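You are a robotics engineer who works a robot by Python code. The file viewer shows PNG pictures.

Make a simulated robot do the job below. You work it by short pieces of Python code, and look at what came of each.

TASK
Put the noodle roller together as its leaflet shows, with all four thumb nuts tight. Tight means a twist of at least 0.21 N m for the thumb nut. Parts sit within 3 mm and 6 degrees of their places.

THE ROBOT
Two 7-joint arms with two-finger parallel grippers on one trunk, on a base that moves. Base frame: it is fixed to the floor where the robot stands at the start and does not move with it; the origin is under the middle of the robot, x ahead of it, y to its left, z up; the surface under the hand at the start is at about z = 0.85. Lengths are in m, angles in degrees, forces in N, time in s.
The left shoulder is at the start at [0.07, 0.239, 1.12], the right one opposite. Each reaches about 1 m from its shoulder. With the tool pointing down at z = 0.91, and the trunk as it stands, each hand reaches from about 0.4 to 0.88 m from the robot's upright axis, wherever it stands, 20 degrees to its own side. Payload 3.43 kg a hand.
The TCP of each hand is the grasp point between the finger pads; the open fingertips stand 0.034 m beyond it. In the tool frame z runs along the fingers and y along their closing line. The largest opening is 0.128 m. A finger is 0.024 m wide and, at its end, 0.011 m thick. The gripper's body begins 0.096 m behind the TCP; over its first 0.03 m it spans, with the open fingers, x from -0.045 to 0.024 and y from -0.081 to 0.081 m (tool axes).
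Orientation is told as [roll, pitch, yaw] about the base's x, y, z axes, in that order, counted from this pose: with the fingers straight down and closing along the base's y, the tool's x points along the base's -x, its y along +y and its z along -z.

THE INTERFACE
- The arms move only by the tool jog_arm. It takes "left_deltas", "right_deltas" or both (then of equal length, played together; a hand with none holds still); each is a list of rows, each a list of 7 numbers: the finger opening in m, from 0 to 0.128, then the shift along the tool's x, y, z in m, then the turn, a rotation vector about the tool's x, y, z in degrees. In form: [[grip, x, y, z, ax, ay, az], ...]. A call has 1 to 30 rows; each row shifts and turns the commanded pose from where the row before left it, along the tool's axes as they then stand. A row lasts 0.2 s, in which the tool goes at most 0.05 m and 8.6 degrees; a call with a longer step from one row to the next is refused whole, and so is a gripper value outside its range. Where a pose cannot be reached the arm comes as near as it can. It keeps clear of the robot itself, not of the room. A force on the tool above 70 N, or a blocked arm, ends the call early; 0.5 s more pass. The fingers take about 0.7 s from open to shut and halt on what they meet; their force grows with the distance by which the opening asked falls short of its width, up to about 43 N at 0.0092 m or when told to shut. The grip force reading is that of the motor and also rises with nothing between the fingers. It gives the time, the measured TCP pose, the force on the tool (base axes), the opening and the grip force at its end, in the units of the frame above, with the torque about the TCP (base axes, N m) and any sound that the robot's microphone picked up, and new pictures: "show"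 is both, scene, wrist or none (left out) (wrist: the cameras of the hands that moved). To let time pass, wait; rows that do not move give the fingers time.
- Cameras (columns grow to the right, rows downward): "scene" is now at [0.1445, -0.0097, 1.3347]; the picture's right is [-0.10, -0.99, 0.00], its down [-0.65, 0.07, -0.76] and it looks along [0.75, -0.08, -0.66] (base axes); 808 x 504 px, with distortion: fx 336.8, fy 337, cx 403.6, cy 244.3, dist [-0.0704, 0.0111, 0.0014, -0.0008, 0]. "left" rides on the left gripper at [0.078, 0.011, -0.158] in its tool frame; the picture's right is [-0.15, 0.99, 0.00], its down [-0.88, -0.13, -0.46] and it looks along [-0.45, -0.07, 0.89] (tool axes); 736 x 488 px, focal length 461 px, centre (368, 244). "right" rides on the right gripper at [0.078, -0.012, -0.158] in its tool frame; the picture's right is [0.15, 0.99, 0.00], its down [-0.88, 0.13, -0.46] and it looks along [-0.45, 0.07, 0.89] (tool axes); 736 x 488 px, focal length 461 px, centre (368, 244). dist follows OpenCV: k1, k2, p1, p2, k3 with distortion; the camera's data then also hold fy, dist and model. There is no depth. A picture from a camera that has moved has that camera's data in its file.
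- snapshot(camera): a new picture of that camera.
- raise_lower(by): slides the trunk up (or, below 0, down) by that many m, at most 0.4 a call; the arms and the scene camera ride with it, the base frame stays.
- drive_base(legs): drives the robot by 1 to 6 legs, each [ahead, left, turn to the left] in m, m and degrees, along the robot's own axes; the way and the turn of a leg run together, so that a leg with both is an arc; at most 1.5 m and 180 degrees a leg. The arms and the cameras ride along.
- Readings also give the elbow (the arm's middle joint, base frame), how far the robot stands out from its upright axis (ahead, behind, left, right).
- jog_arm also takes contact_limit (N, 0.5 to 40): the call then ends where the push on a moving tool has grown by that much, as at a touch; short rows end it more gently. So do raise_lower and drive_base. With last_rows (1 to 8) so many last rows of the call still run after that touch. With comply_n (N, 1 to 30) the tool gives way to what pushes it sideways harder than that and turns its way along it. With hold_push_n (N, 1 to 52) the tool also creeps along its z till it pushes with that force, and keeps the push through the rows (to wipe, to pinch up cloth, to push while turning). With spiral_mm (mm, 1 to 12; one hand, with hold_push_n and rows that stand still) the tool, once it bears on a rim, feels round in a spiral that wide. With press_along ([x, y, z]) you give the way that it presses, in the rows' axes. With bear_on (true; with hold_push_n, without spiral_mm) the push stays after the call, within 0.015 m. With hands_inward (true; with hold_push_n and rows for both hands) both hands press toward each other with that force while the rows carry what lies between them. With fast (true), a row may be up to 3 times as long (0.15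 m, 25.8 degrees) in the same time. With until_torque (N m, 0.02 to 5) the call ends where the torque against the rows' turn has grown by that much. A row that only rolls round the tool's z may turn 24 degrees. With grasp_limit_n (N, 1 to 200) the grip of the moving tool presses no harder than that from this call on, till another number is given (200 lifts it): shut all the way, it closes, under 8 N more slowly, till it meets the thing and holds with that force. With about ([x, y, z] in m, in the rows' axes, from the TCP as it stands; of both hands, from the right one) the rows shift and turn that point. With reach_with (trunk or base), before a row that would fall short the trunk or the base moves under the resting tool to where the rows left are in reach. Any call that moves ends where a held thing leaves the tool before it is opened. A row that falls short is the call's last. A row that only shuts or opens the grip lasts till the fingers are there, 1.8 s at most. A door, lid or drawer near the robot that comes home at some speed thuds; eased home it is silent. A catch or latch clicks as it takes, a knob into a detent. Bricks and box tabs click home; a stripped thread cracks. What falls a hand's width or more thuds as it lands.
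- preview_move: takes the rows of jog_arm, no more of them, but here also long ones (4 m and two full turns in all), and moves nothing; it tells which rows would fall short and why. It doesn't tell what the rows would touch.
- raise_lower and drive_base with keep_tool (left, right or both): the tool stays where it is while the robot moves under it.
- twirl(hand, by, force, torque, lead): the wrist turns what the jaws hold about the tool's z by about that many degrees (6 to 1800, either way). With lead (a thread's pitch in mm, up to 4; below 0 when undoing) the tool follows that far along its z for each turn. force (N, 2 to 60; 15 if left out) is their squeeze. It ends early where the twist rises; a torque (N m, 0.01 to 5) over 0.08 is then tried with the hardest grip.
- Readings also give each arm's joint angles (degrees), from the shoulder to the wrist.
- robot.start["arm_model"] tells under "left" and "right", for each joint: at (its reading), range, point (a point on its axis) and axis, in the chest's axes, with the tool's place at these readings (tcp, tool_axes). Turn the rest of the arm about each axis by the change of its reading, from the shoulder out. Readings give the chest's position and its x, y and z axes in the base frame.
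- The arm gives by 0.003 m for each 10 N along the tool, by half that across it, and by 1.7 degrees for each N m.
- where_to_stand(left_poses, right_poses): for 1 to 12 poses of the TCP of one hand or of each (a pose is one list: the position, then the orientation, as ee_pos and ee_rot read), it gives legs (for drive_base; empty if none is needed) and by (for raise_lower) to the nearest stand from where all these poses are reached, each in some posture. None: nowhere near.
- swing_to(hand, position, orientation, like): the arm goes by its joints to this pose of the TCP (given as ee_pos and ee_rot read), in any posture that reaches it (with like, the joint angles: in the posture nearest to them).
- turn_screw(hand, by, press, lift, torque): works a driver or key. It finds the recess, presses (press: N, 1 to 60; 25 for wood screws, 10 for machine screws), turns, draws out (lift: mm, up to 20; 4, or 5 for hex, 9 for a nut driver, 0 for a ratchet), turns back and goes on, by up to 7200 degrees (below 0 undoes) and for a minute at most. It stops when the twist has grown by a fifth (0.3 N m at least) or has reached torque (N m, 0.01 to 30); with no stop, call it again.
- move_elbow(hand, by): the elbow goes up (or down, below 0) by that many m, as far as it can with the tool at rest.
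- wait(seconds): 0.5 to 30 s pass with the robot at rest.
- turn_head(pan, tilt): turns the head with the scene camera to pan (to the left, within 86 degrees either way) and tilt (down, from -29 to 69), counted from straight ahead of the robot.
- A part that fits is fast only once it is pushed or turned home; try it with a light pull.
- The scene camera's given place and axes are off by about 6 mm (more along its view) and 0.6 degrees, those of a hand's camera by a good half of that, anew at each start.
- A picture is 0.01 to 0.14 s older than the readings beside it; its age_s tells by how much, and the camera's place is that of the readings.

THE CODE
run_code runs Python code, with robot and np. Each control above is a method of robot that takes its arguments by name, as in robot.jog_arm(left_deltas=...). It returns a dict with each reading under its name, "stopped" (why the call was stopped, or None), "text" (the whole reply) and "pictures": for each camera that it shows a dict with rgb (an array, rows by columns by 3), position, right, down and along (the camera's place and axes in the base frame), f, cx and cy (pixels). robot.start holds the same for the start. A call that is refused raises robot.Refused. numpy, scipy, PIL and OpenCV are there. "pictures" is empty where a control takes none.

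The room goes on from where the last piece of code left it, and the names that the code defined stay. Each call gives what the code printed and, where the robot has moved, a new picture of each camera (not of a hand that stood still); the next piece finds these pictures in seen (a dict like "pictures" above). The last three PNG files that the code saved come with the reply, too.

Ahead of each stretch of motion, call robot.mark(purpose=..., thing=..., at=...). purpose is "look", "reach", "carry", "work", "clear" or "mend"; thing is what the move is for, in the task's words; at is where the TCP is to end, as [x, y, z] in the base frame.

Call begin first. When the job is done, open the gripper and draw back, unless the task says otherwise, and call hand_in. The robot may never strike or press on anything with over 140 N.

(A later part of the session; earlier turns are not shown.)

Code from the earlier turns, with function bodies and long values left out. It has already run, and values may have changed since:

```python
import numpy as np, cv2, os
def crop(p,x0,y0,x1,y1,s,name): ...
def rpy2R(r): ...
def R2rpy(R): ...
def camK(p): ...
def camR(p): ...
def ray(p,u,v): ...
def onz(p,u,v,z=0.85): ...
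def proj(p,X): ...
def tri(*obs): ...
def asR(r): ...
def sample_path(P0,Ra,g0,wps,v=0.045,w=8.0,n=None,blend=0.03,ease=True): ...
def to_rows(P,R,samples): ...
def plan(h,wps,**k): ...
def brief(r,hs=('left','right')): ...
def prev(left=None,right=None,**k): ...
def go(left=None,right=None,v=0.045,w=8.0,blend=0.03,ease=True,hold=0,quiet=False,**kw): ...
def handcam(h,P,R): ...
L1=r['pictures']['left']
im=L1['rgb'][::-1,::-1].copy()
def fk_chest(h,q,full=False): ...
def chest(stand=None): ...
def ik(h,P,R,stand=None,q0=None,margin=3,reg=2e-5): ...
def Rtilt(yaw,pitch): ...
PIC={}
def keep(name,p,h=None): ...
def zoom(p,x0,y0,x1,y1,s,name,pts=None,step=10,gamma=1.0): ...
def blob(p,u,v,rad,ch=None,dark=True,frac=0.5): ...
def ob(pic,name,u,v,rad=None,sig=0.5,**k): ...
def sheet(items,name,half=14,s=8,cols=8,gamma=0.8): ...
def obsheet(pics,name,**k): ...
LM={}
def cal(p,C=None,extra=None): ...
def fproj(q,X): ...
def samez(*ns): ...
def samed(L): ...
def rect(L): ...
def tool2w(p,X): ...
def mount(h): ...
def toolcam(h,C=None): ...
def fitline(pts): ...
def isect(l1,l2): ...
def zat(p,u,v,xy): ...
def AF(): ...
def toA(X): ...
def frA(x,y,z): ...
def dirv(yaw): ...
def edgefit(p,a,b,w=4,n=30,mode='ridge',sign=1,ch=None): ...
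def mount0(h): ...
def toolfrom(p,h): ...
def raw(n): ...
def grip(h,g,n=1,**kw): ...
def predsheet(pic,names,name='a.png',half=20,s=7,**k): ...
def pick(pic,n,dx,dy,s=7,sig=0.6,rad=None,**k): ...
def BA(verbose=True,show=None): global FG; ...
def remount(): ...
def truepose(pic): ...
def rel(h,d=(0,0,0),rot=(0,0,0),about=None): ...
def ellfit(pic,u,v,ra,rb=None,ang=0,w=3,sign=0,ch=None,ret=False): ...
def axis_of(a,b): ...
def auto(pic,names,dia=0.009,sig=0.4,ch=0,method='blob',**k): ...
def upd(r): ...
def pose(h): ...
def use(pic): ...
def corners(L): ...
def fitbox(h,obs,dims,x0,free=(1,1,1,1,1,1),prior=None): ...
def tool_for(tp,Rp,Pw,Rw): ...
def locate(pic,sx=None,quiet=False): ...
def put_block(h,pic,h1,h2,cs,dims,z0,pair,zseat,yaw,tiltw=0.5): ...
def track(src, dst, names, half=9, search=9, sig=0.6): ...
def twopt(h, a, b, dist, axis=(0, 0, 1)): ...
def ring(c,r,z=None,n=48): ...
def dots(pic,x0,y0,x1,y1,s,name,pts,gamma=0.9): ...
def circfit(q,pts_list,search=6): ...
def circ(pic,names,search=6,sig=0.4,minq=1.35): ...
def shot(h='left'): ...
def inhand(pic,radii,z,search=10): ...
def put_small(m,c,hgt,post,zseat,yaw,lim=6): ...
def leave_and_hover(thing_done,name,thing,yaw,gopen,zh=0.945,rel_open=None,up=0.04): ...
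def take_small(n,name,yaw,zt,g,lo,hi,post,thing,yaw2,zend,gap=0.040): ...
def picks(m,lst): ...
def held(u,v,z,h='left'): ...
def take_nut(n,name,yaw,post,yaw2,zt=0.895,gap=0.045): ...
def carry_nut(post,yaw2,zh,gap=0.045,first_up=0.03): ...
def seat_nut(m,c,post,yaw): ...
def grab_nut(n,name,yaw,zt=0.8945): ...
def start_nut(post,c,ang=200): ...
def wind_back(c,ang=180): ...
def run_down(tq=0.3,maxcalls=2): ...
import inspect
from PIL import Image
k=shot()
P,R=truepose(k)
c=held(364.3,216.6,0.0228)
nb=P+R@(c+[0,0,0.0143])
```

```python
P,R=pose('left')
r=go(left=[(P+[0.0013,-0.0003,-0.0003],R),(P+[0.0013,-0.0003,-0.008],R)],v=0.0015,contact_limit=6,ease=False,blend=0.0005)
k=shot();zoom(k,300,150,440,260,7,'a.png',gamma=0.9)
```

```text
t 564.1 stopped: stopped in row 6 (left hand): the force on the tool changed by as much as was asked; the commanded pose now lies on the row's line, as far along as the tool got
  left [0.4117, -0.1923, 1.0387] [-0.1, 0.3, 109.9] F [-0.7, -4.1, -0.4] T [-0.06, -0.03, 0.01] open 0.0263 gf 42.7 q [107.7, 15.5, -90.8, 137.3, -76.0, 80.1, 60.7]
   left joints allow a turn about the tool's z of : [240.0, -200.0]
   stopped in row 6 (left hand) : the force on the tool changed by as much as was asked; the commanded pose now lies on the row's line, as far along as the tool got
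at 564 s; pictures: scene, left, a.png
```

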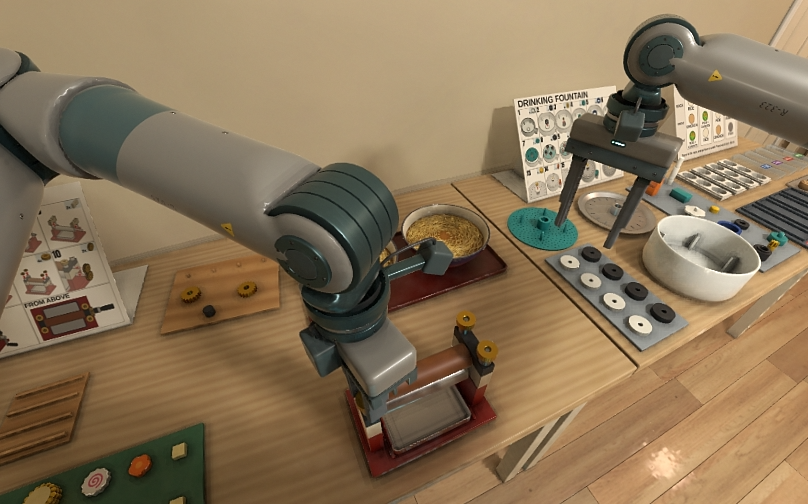

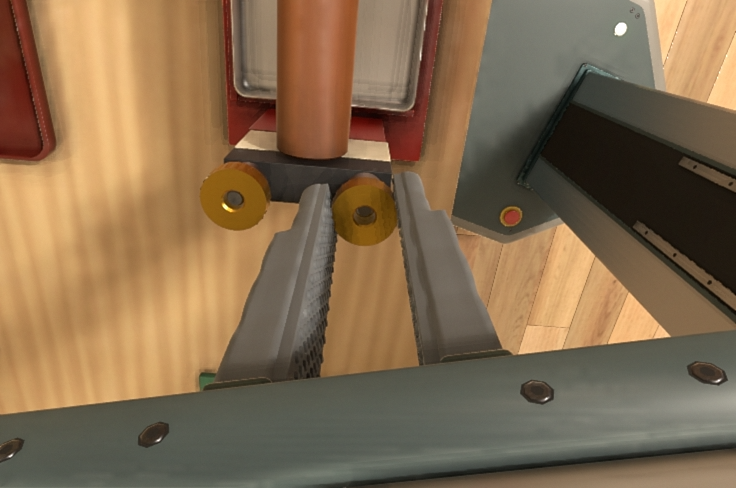

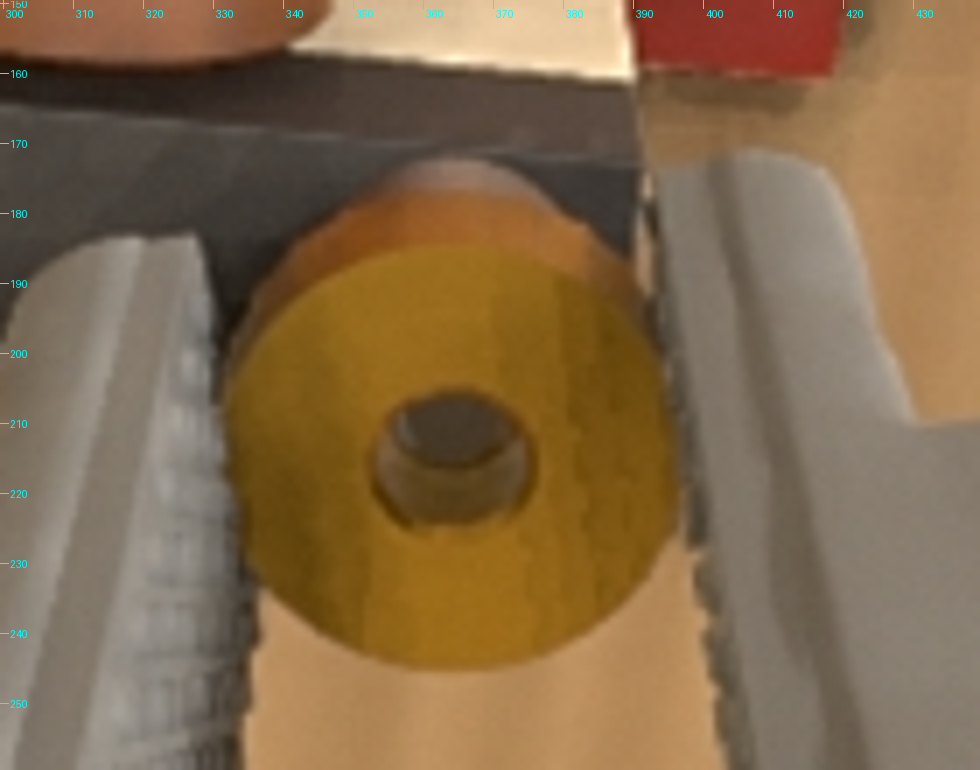

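```python
CN=held(364.3,215.6,0.0228)
r=start_nut('NL',CN)
k=shot();zoom(k,300,150,440,260,7,'a.png',gamma=0.9)
```

```text
in hand [-0.63 -0.07 22.8 ]
t 567.7 stopped: None
  left [0.4123, -0.1914, 1.0375] [-0.1, -0.3, -89.7] F [-1.3, -3.9, 2.7] T [-0.04, -0.04, 0.05] open 0.0263 gf 43.2 q [89.4, 13.2, -73.5, 137.3, -78.5, 101.3, -134.3]
   left joints allow a turn about the tool's z of : [40.0, -360.0]
at 568 s; pictures: scene, left, a.png
```

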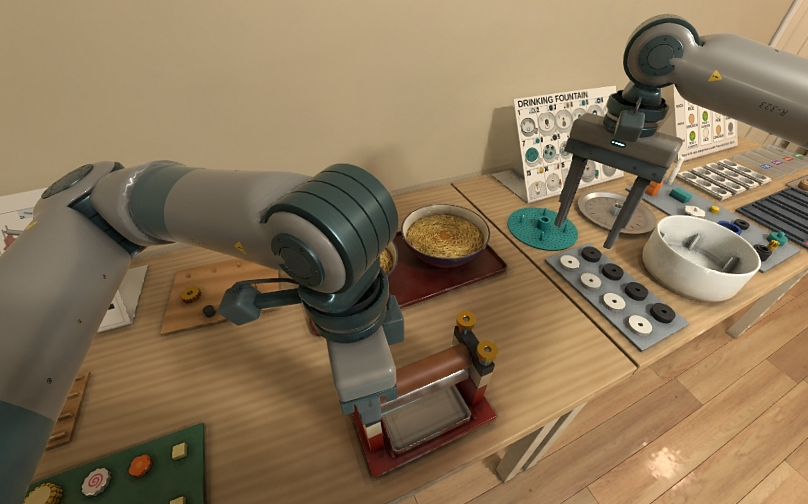

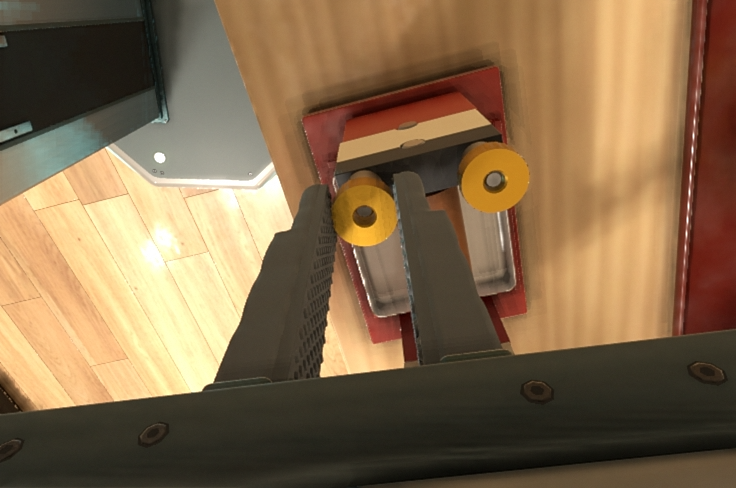

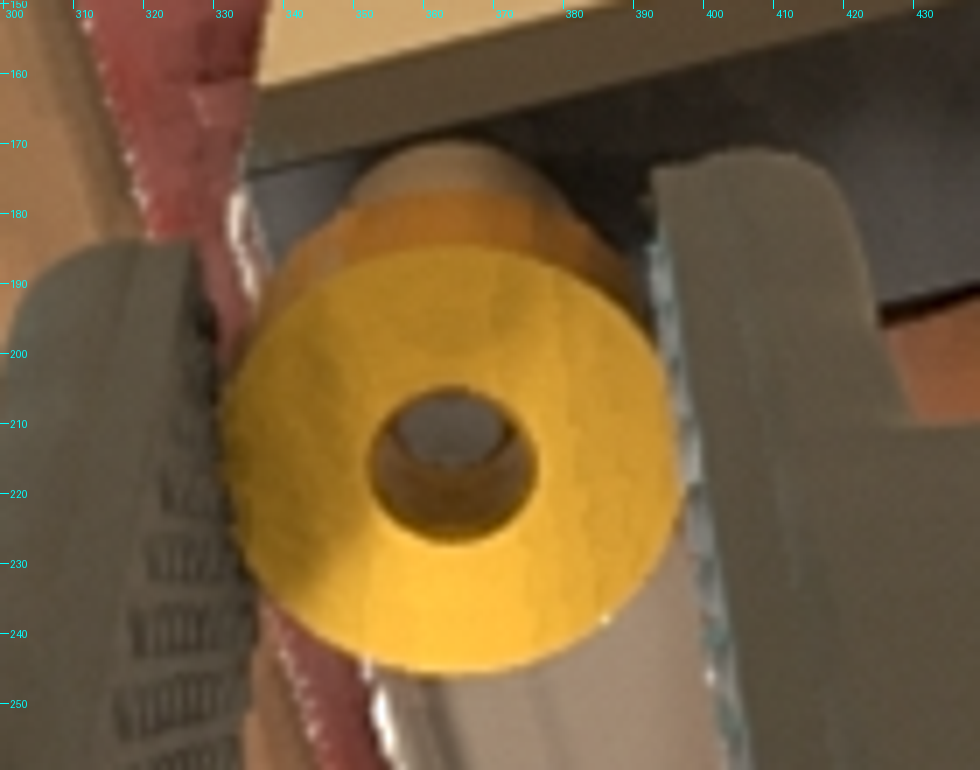

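```python
c2=wind_back(np.array([-0.0013,-0.0002]))
```

```text
t 571.9 stopped: None
  left [0.4113, -0.1914, 1.0369] [0.0, 0.1, 90.0] F [0.8, -0.5, 0.7] T [-0.03, 0.03, 0.02] open 0.0367 gf 0.0 q [104.5, 15.2, -88.0, 137.1, -76.5, 83.7, 41.7]
   left joints allow a turn about the tool's z of : [220.0, -220.0]
in hand [-0.5  -0.37 22.6 ] [363.6 215.6] 1.19
at 572 s; pictures: scene, left, a.png
```

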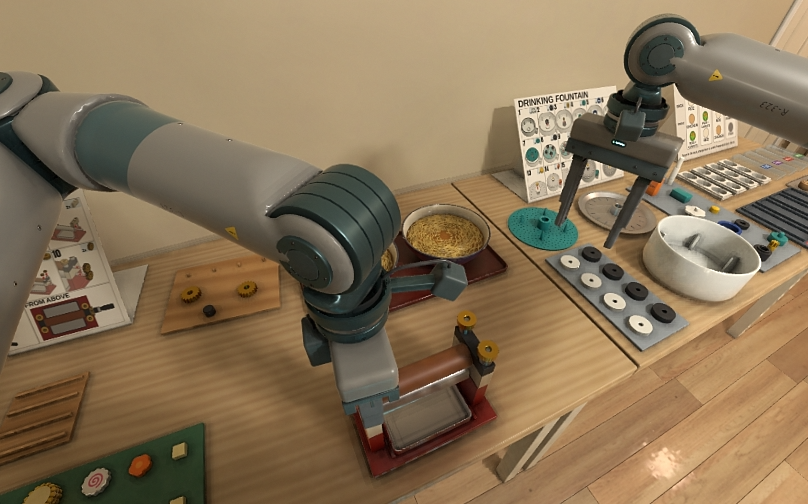

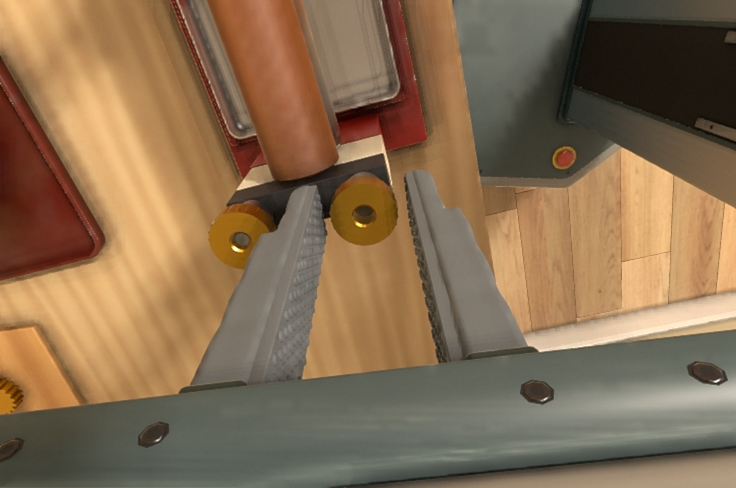

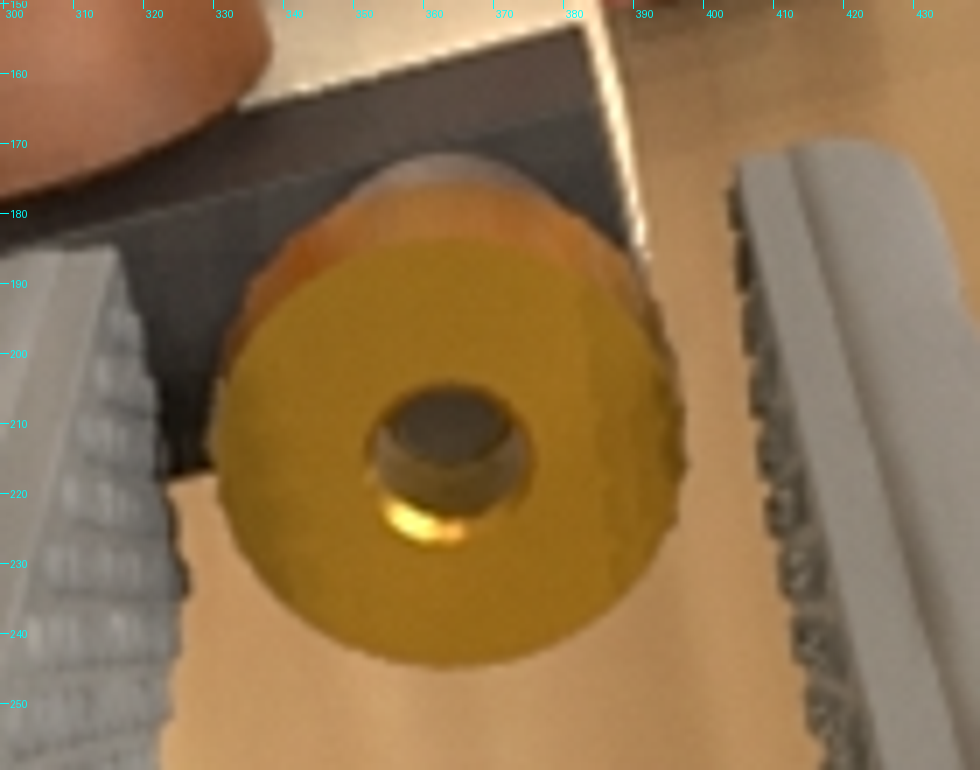

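```python
r=run_down()
```

```text
t 631.4 stopped: None
  left [0.4119, -0.191, 1.0335] [-0.4, -0.3, -109.6] F [0.1, 0.2, -0.7] T [0.0, -0.01, 0.0] open 0.043 gf 0.0 q [77.9, 8.9, -63.5, 137.0, -80.0, 115.0, -151.9]
   left_mean force : [-0.13, -0.19, -0.18]
   right_mean force : [0.04, 0.01, 0.18]
   fingers rolled : 1100.0
   strokes : 7
t 674.2 stopped: the twist at the wrist rose to the torque asked for
  left [0.4133, -0.1903, 1.034] [0.7, 0.7, 19.1] F [0.3, 0.1, 0.5] T [0.04, -0.02, 0.0] open 0.0428 gf 0.1 q [84.1, 11.7, -69.4, 136.5, -79.0, 107.2, -25.0]
   left_mean force : [-0.13, -0.08, -0.13]
   right_mean force : [0.01, -0.22, -0.2]
   fingers rolled : 404.0
   strokes : 5
rolled 1504.0
at 674 s; pictures: scene, left, a.png
```

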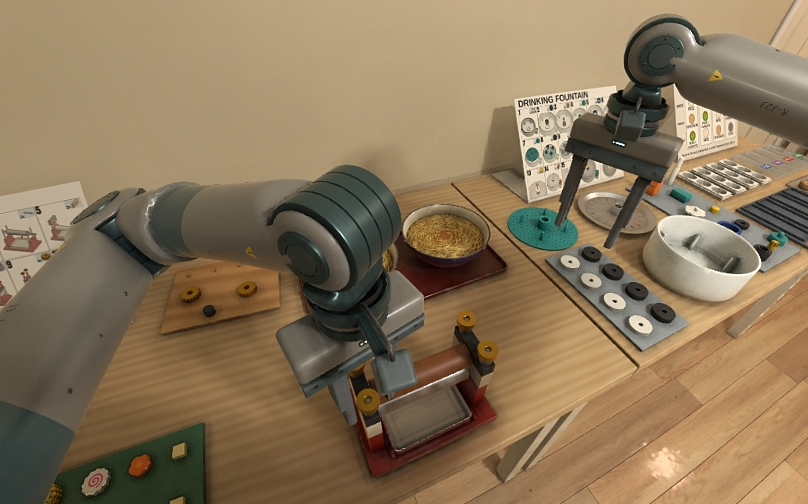

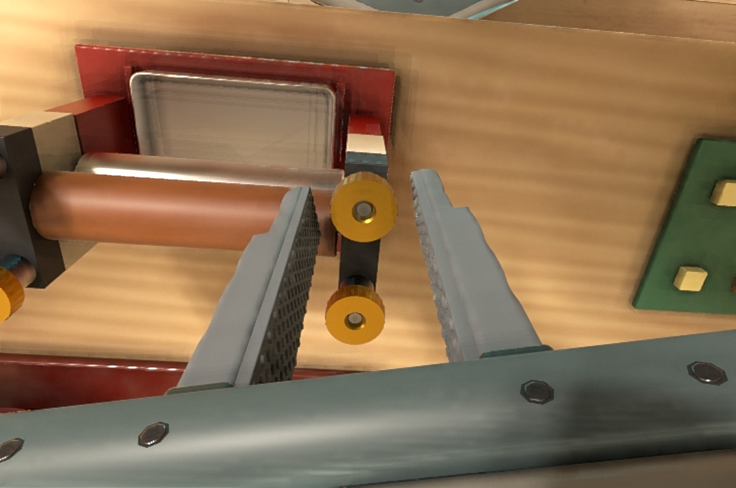

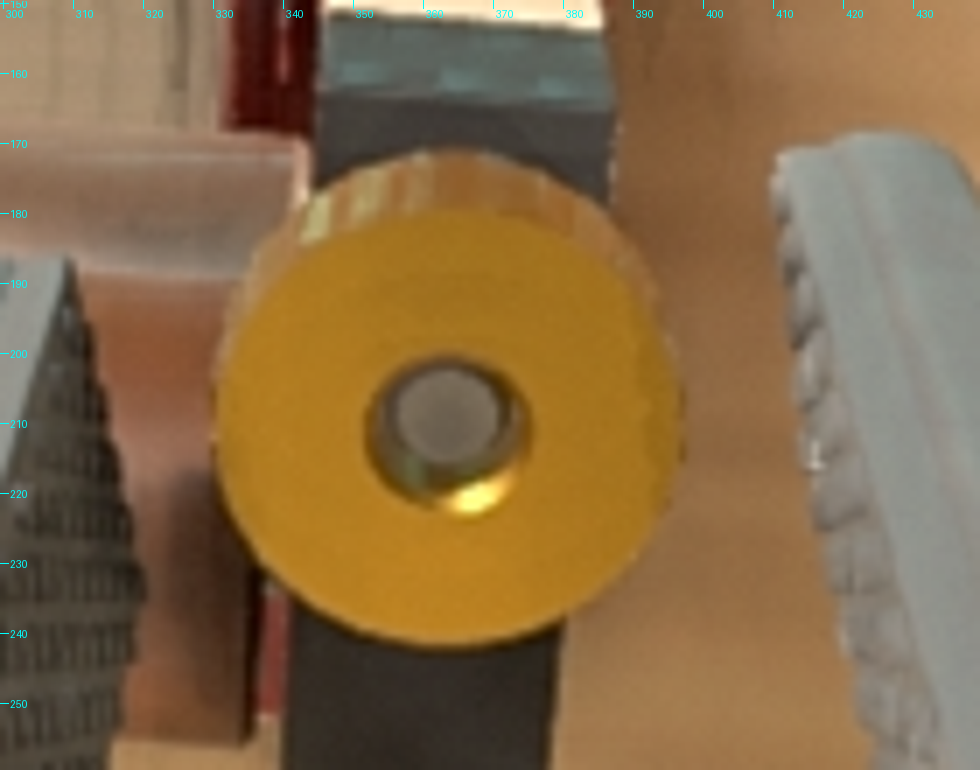

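```python
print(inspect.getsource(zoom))
for i,nm in enumerate(['l17','l18','l23']):
    Image.fromarray(PIC[nm]['rgb']).resize((1104,732),Image.LANCZOS).save('abc'[i]+'.png')
print(type(im),type(L1), getattr(im,'size',None), getattr(im,'shape',None))
print(list(PIC))
```

```text
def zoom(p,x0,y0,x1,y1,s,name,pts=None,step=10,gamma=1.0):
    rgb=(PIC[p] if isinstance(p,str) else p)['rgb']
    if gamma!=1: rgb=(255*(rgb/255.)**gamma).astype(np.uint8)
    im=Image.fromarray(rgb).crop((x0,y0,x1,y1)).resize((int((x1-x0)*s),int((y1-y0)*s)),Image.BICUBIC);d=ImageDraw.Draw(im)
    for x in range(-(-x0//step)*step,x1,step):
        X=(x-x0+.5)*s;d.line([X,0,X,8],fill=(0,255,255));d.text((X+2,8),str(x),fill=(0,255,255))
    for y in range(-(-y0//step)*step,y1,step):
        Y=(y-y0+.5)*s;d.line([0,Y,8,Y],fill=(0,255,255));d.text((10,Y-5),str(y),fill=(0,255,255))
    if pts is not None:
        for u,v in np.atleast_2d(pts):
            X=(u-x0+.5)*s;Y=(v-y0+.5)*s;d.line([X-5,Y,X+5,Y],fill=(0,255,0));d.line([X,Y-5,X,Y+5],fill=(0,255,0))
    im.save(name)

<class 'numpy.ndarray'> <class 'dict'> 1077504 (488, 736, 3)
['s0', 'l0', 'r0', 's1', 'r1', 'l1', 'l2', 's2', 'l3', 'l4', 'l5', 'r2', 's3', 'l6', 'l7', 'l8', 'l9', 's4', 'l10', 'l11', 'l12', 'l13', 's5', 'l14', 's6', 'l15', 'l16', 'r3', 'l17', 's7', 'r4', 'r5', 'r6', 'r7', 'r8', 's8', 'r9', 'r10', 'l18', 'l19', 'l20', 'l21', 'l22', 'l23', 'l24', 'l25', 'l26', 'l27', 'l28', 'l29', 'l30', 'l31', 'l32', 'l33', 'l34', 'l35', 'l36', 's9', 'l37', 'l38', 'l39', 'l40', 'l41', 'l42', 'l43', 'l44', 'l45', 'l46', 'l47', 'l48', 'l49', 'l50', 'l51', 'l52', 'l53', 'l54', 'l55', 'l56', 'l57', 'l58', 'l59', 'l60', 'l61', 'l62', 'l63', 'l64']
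at 674 s; pictures: a.png, b.png, c.png
```

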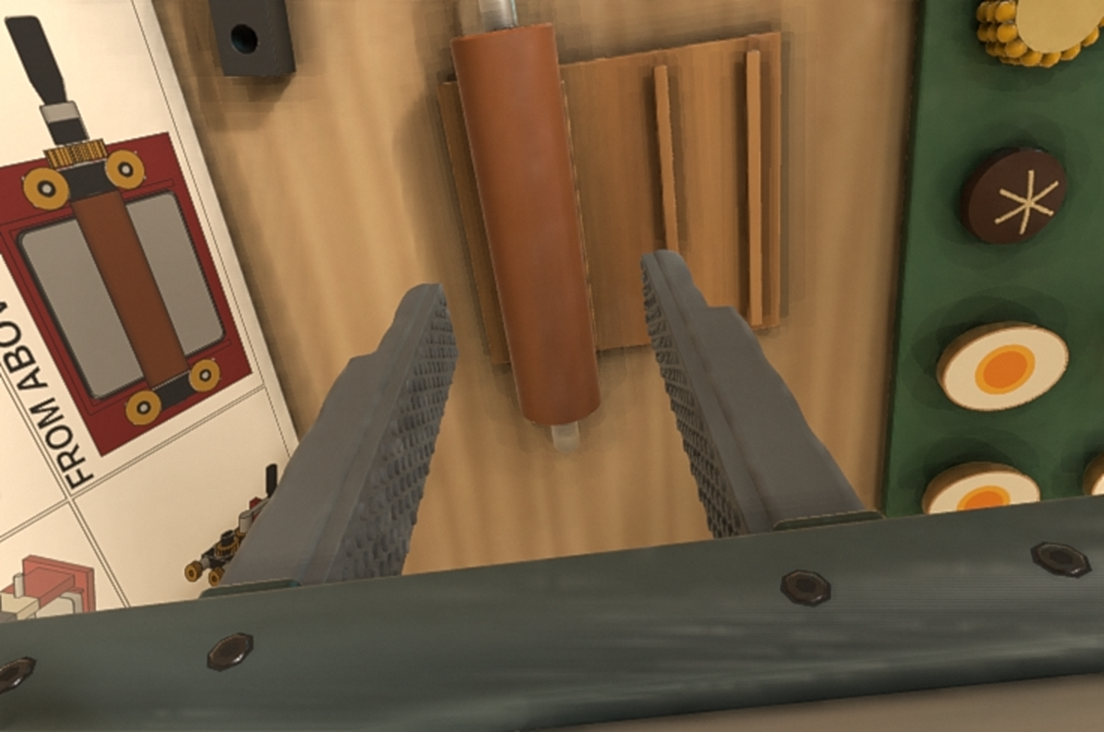

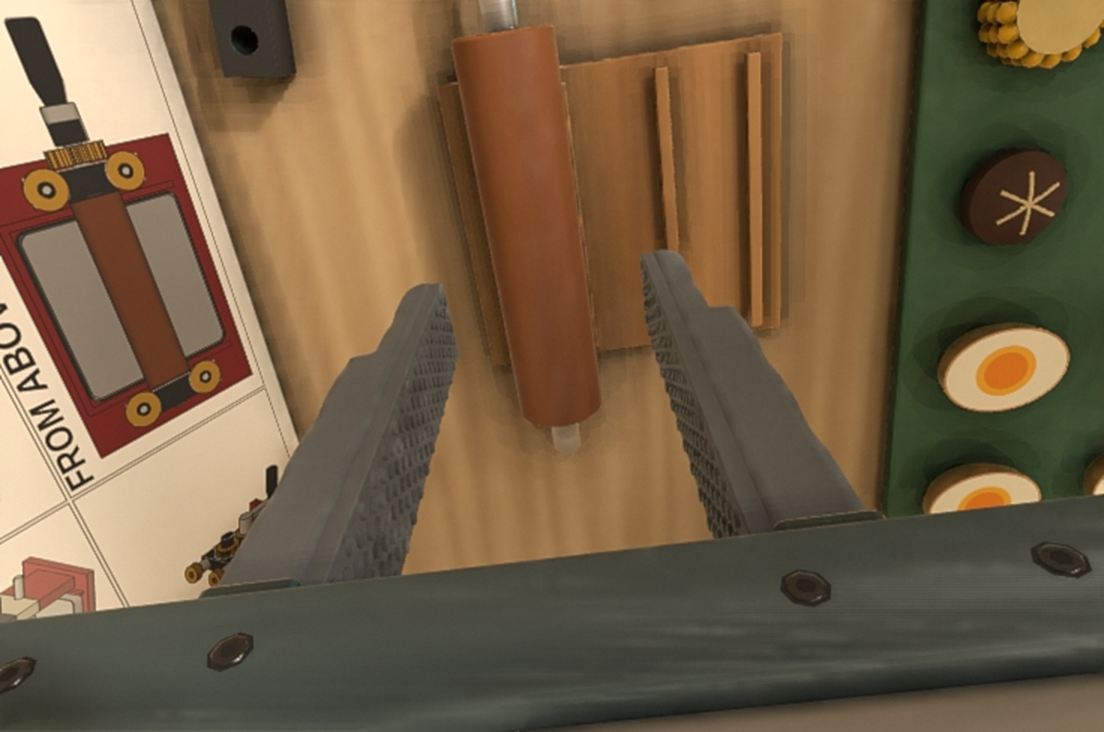

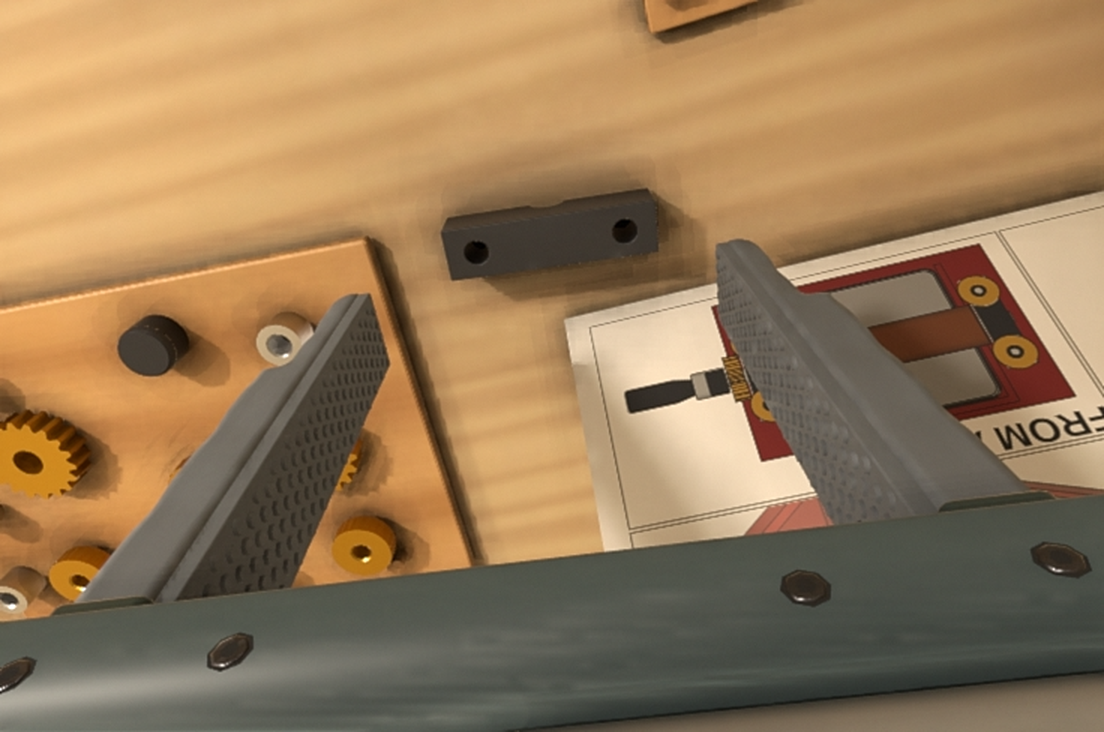

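```python
Image.fromarray(L1['rgb']).resize((1472,976),Image.LANCZOS).save('a.png')
C=np.array([0.94,-0.32,0.862])
ims=[]
for nm in PIC:
    q=cal(nm);uv=fproj(q,C)[0];H,W=PIC[nm]['rgb'].shape[:2]
    d=np.dot(C-q['position'],q['along'])
    if d>0 and 0<uv[0]<W and 0<uv[1]<(H if nm[0]=='s' else 380): print(nm,uv.round(0),round(d,3))
```

```text
s0 [482. 180.] 0.93
s1 [376. 225.] 0.913
l2 [161. 176.] 0.306
s2 [376. 226.] 0.913
l3 [ 88. 161.] 0.207
l4 [ 65. 205.] 0.187
s3 [375. 226.] 0.912
s4 [376. 226.] 0.913
s5 [376. 226.] 0.914
s6 [376. 225.] 0.912
s7 [376. 226.] 0.914
s8 [377. 225.] 0.913
s9 [376. 224.] 0.909
at 674 s; pictures: a.png
```

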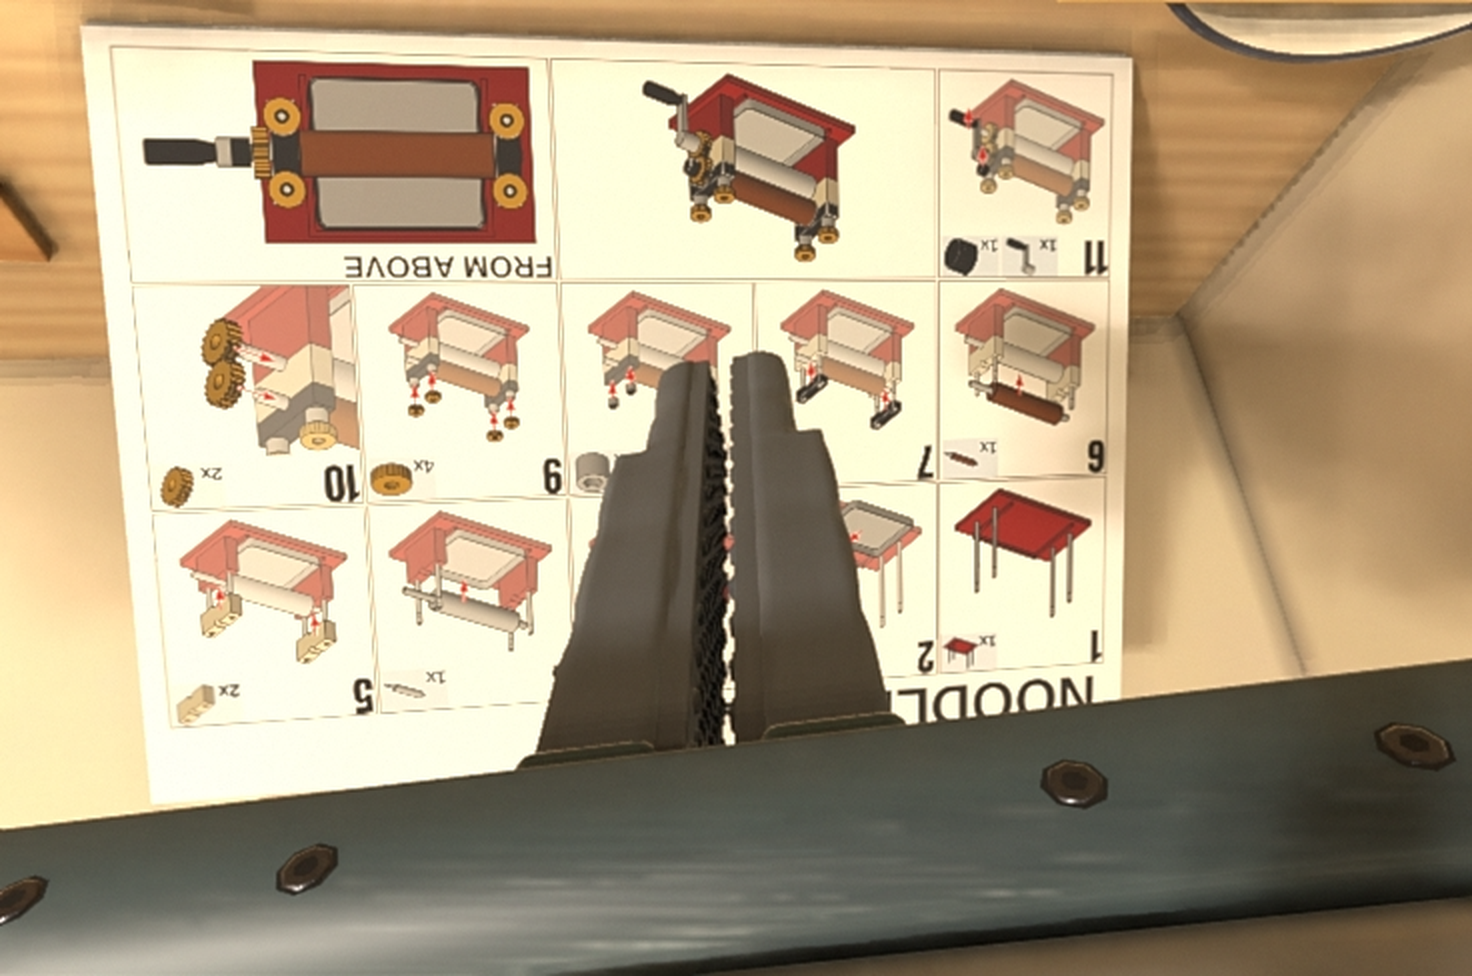

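```python
I=Image.fromarray(L1['rgb']).rotate(180)
W,H=736,488
def cr(x0,y0,x1,y1,s): return I.crop((W-x1,H-y1,W-x0,H-y0)).resize(((x1-x0)*s,(y1-y0)*s),Image.LANCZOS)
a=cr(465,30,560,140,7);b=cr(310,30,440,140,7);c=cr(65,138,185,255,7)
S_=Image.new('RGB',(a.width+b.width,a.height));S_.paste(a,(0,0));S_.paste(b,(a.width,0));S_.save('a.png');c.save('b.png')
S_=Image.new('RGB',(1500,700))
S_.paste(Image.fromarray(PIC['l2']['rgb']).crop((100,100,225,240)).resize((625,700),Image.LANCZOS),(0,0))
S_.paste(Image.fromarray(PIC['l3']['rgb']).crop((0,60,218,235)).resize((872,700),Image.LANCZOS),(628,0));S_.save('c.png')
```

```text
at 674 s; pictures: a.png, b.png, c.png
```

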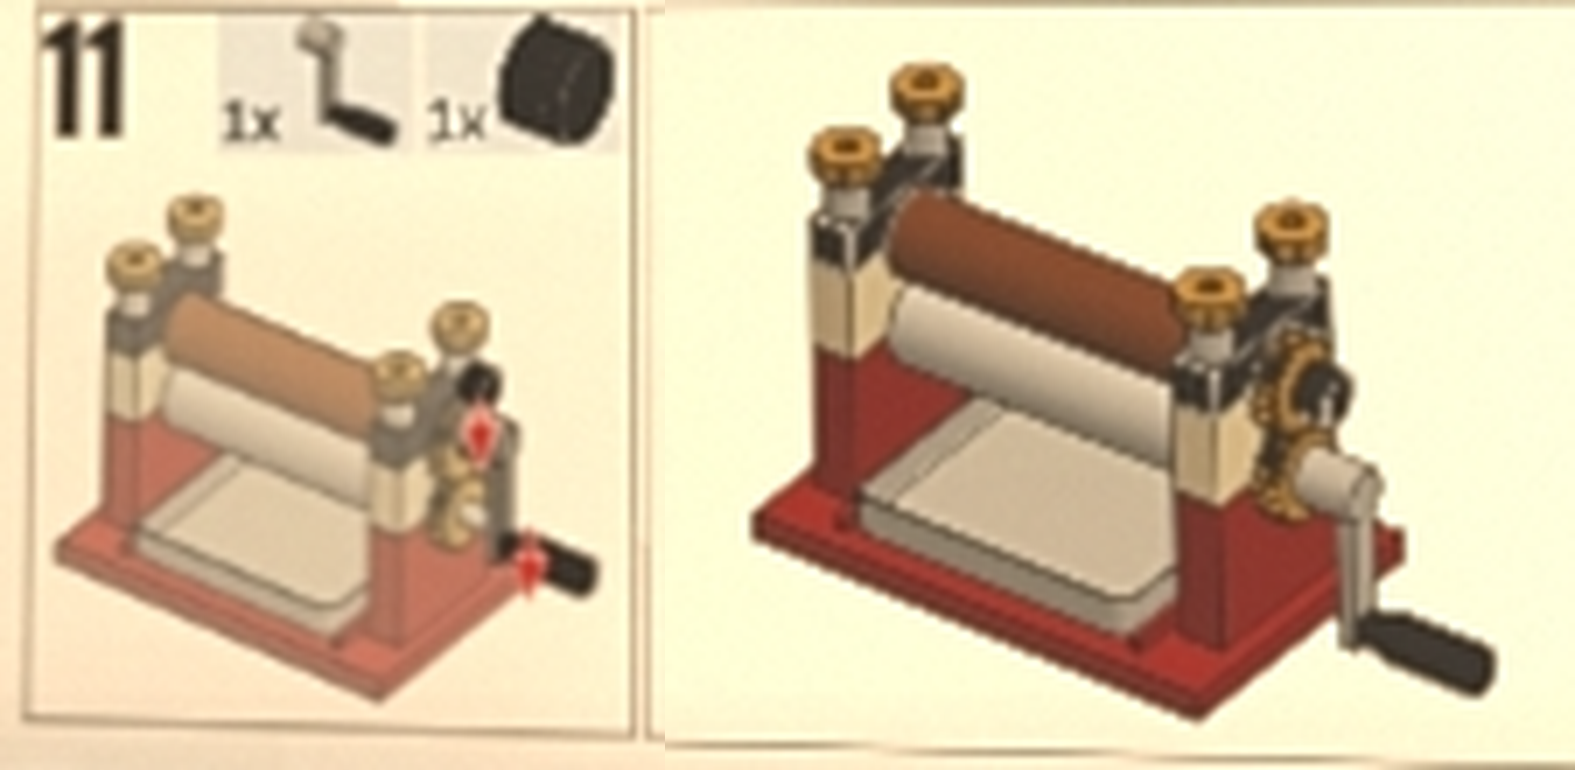

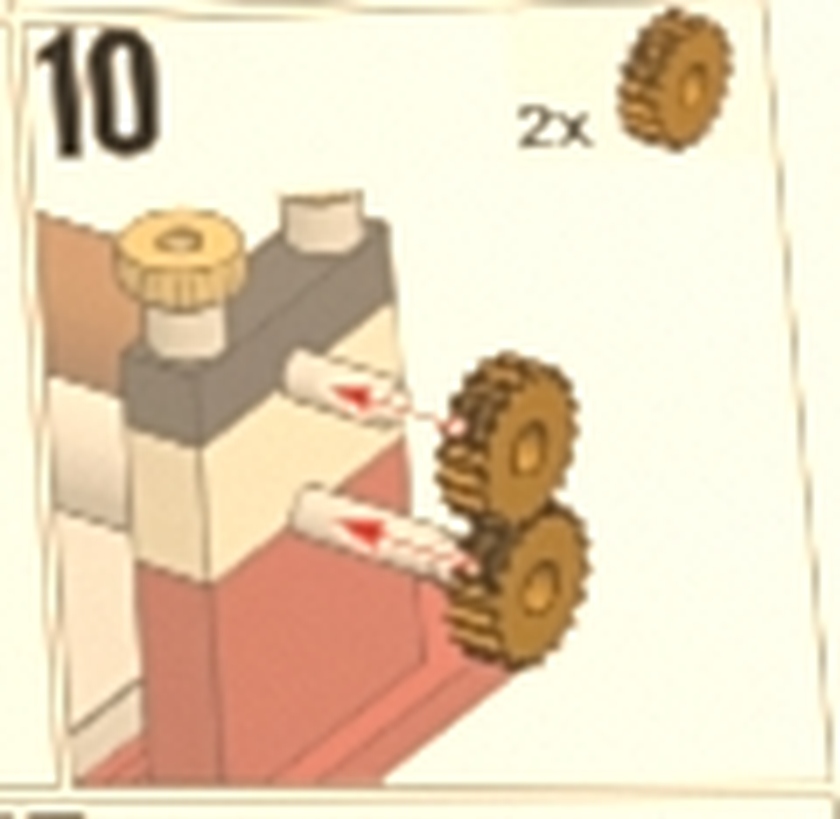

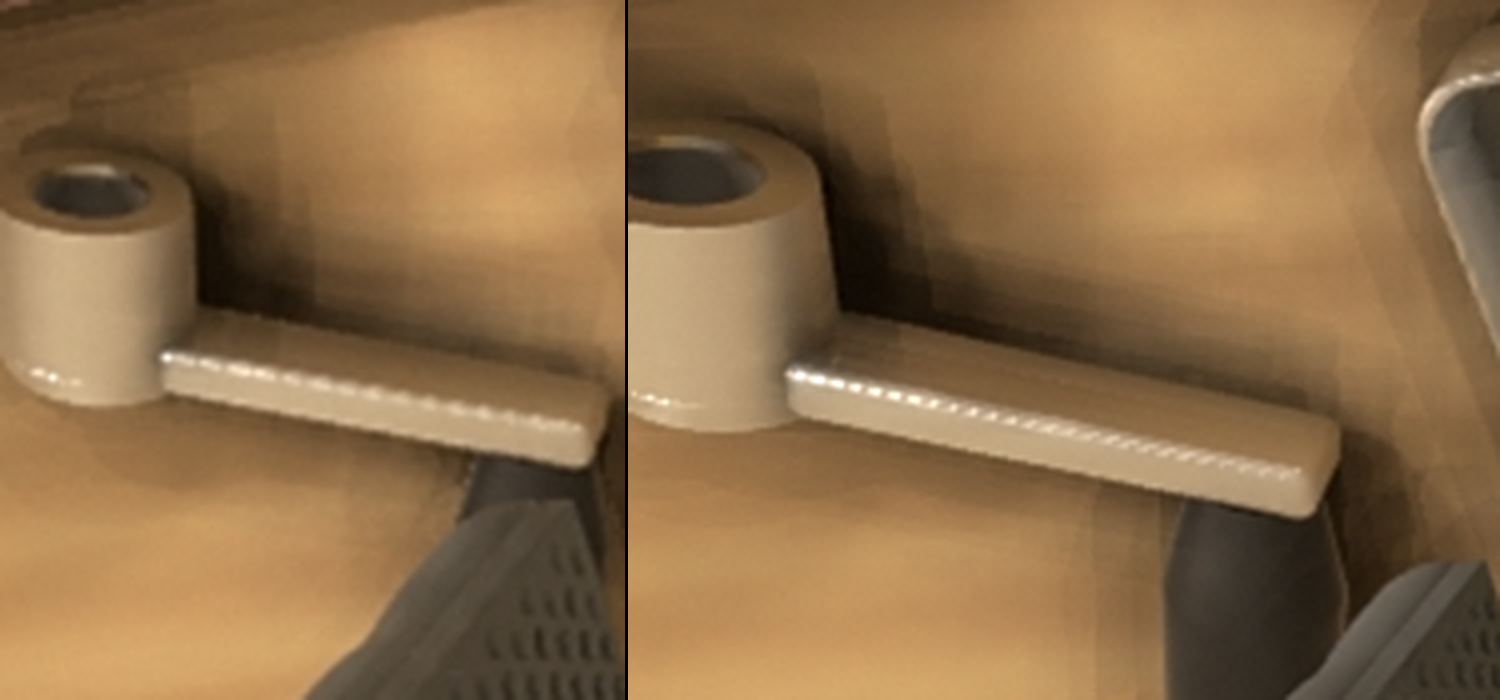

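```python
import cv2
def ortho(pic,C,ex,ey,half=0.028,res=0.00008,gamma=1.0):
    q=cal(pic) if isinstance(pic,str) else pic
    n=int(half/res);a=np.arange(-n,n+1)*res;X,Y=np.meshgrid(a,-a)
    P=np.array(C)+X.reshape(-1,1)*np.array(ex)+Y.reshape(-1,1)*np.array(ey)
    uv=fproj(q,P).astype(np.float32)
    rgb=q['rgb']
    if gamma!=1: rgb=(255*(rgb/255.)**gamma).astype(np.uint8)
    return cv2.remap(rgb,uv[:,0].reshape(X.shape),uv[:,1].reshape(X.shape),cv2.INTER_CUBIC)
for g in ['g1','g2']:
    L=[]
    for nm in PIC:
        if nm[0]=='s':continue
        q=cal(nm);uv=fproj(q,LM[g])[0];d=LM[g]-q['position']
        if d@q['along']>0 and 50<uv[0]<686 and 40<uv[1]<340: L.append((nm,uv.round(0).tolist(),round(np.linalg.norm(d),3),round(np.degrees(np.arccos(-d[2]/np.linalg.norm(d))))))
    print(g,L)
Image.fromarray(ortho('l56',LM['g1'],[1,0,0],[0,1,0])).save('a.png')
```

```text
g1 [('l0', [327.0, 272.0], np.float64(0.446), 31), ('l11', [65.0, 295.0], np.float64(0.377), 46), ('l23', [206.0, 305.0], np.float64(0.322), 39), ('l26', [563.0, 316.0], np.float64(0.31), 42), ('l28', [667.0, 221.0], np.float64(0.298), 40), ('l32', [323.0, 259.0], np.float64(0.265), 30), ('l34', [434.0, 237.0], np.float64(0.262), 28), ('l35', [454.0, 282.0], np.float64(0.215), 33), ('l36', [416.0, 268.0], np.float64(0.31), 31), ('l37', [437.0, 318.0], np.float64(0.227), 38), ('l38', [435.0, 318.0], np.float64(0.228), 38), ('l39', [430.0, 287.0], np.float64(0.249), 34), ('l43', [638.0, 40.0], np.float64(0.261), 29), ('l48', [503.0, 242.0], np.float64(0.268), 31), ('l49', [530.0, 286.0], np.float64(0.228), 38), ('l56', [399.0, 64.0], np.float64(0.232), 7), ('l57', [404.0, 87.0], np.float64(0.182), 10)]
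g2 [('l0', [197.0, 269.0], np.float64(0.471), 36), ('l9', [154.0, 267.0], np.float64(0.346), 38), ('l26', [375.0, 250.0], np.float64(0.261), 28), ('l28', [462.0, 138.0], np.float64(0.239), 18), ('l30', [527.0, 189.0], np.float64(0.262), 28), ('l32', [103.0, 167.0], np.float64(0.276), 34), ('l36', [334.0, 93.0], np.float64(0.271), 10), ('l37', [317.0, 71.0], np.float64(0.182), 9), ('l38', [315.0, 72.0], np.float64(0.183), 9), ('l39', [323.0, 62.0], np.float64(0.209), 8)]
at 674 s; pictures: a.png
```

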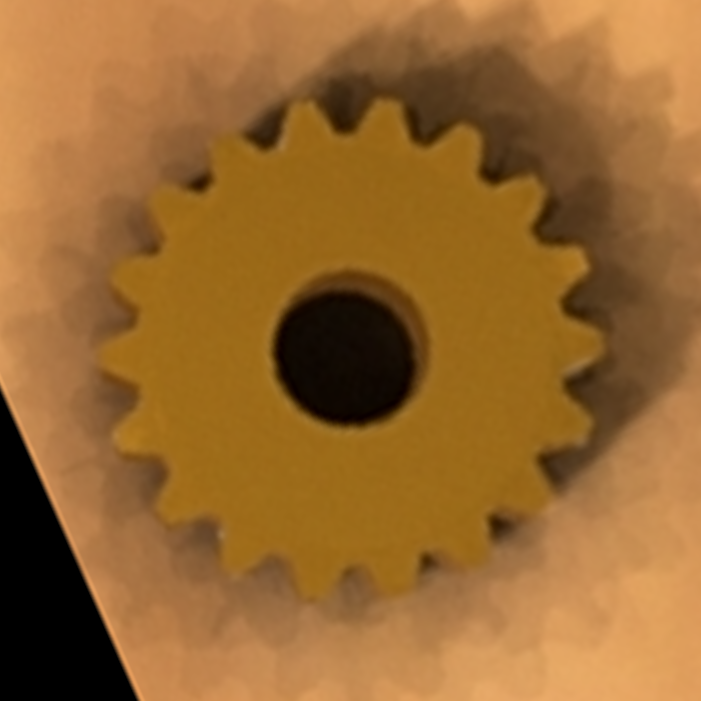

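```python
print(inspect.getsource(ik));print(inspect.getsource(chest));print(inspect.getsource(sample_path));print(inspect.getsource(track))
def phase(pic,C,ex=(1,0,0),ey=(0,1,0),r=0.019,rng=(0,360)):
    q=cal(pic) if isinstance(pic,str) else pic
    t=np.radians(np.arange(rng[0],rng[1],0.5));P=np.array(C)+r*(np.cos(t)[:,None]*np.array(ex)+np.sin(t)[:,None]*np.array(ey));uv=fproj(q,P).astype(np.float32)
    Pi=np.array(C)+0.015*(np.cos(t)[:,None]*np.array(ex)+np.sin(t)[:,None]*np.array(ey));uvi=fproj(q,Pi).astype(np.float32)
    s=cv2.remap(q['rgb'],uv[None,:,0],uv[None,:,1],cv2.INTER_CUBIC)[0].astype(float);si=cv2.remap(q['rgb'],uvi[None,:,0],uvi[None,:,1],cv2.INTER_CUBIC)[0].astype(float)
    d=-np.minimum(np.linalg.norm(s-si,axis=1),30);d-=d.mean();z=(d*np.exp(18j*t)).mean()
    return round(np.degrees(np.angle(z))/18%20,1),round(abs(z),1)
for g,ps in[('g1',['l56','l57','l34','l48']),('g2',['l37','l39','l36','l28'])]: print(g,[phase(p,LM[g]) for p in ps])
Image.fromarray(ortho('l37',LM['g2'],[1,0,0],[0,1,0])).save('a.png')
T=frA([0,-0.128,0.94]);print(T)
L=[]
for nm in PIC:
    if nm[0]=='s':continue
    q=cal(nm);uv=fproj(q,T)[0];d=T-q['position']
    if d@q['along']>0 and 20<uv[0]<716 and 20<uv[1]<350: L.append((nm,uv.round(0).tolist(),round(float(np.linalg.norm(d)),3),toA(q['position']).round(2).tolist()))
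for x in L: print(x)
```

```text
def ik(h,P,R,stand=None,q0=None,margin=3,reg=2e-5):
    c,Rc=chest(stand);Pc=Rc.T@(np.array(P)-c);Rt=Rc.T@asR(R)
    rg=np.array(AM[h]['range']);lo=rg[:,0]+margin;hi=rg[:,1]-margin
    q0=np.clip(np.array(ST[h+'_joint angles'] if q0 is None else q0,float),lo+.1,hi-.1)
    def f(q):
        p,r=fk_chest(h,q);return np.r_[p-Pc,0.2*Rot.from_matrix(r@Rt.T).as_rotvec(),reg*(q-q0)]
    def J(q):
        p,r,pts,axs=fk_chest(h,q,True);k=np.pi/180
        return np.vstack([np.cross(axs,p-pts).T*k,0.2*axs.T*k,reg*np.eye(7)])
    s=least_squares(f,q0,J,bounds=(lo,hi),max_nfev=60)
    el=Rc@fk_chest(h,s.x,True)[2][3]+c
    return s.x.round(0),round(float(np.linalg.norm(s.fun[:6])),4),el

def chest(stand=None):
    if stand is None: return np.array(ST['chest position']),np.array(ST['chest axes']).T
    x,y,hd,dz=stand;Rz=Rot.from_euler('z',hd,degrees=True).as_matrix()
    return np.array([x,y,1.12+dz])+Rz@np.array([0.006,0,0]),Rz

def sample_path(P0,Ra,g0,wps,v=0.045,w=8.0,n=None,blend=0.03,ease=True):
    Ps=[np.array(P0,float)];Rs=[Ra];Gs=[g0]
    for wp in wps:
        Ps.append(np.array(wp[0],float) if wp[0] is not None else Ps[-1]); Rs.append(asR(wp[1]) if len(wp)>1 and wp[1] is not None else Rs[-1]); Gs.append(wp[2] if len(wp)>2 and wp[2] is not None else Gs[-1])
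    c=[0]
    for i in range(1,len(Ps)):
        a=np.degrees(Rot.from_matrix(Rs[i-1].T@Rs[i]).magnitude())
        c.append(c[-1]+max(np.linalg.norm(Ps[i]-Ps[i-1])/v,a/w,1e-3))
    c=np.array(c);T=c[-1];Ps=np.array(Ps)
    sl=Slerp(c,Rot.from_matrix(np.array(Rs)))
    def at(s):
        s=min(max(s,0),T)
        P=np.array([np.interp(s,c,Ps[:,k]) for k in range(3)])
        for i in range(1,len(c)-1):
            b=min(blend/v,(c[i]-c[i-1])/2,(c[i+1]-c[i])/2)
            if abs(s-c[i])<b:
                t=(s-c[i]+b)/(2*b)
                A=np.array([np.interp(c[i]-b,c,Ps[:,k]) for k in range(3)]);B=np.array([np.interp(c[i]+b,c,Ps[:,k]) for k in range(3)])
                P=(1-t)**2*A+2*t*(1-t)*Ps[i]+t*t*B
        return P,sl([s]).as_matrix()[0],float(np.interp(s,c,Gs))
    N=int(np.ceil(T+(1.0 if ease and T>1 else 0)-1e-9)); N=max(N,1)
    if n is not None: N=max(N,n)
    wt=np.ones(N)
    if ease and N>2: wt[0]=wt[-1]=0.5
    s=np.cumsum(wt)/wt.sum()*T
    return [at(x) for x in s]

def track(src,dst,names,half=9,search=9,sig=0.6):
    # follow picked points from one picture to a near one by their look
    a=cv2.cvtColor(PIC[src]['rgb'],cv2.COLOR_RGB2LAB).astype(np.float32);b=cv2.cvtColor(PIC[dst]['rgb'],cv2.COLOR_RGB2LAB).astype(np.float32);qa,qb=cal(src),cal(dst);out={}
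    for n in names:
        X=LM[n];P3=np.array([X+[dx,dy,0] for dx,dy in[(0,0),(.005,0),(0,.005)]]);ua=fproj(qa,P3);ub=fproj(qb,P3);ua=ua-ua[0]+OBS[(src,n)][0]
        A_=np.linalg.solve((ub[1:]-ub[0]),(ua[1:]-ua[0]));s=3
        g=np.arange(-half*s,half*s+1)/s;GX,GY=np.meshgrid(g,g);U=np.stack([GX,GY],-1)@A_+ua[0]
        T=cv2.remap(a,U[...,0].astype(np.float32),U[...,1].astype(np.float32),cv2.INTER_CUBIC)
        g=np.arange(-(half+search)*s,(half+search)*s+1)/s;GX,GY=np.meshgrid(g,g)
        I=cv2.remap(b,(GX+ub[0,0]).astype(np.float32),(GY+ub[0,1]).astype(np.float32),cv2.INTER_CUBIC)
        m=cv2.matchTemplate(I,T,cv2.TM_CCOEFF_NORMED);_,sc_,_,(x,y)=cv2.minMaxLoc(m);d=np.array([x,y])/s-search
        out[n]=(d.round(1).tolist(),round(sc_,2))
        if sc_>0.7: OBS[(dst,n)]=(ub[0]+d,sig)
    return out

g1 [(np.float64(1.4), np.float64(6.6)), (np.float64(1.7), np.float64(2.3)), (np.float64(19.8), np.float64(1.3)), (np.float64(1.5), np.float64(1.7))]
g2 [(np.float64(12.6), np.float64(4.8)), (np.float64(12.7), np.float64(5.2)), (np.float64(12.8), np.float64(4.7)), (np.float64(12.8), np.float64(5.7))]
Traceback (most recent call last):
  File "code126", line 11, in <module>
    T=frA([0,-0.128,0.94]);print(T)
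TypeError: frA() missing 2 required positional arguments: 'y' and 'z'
at 674 s; pictures: a.png
```

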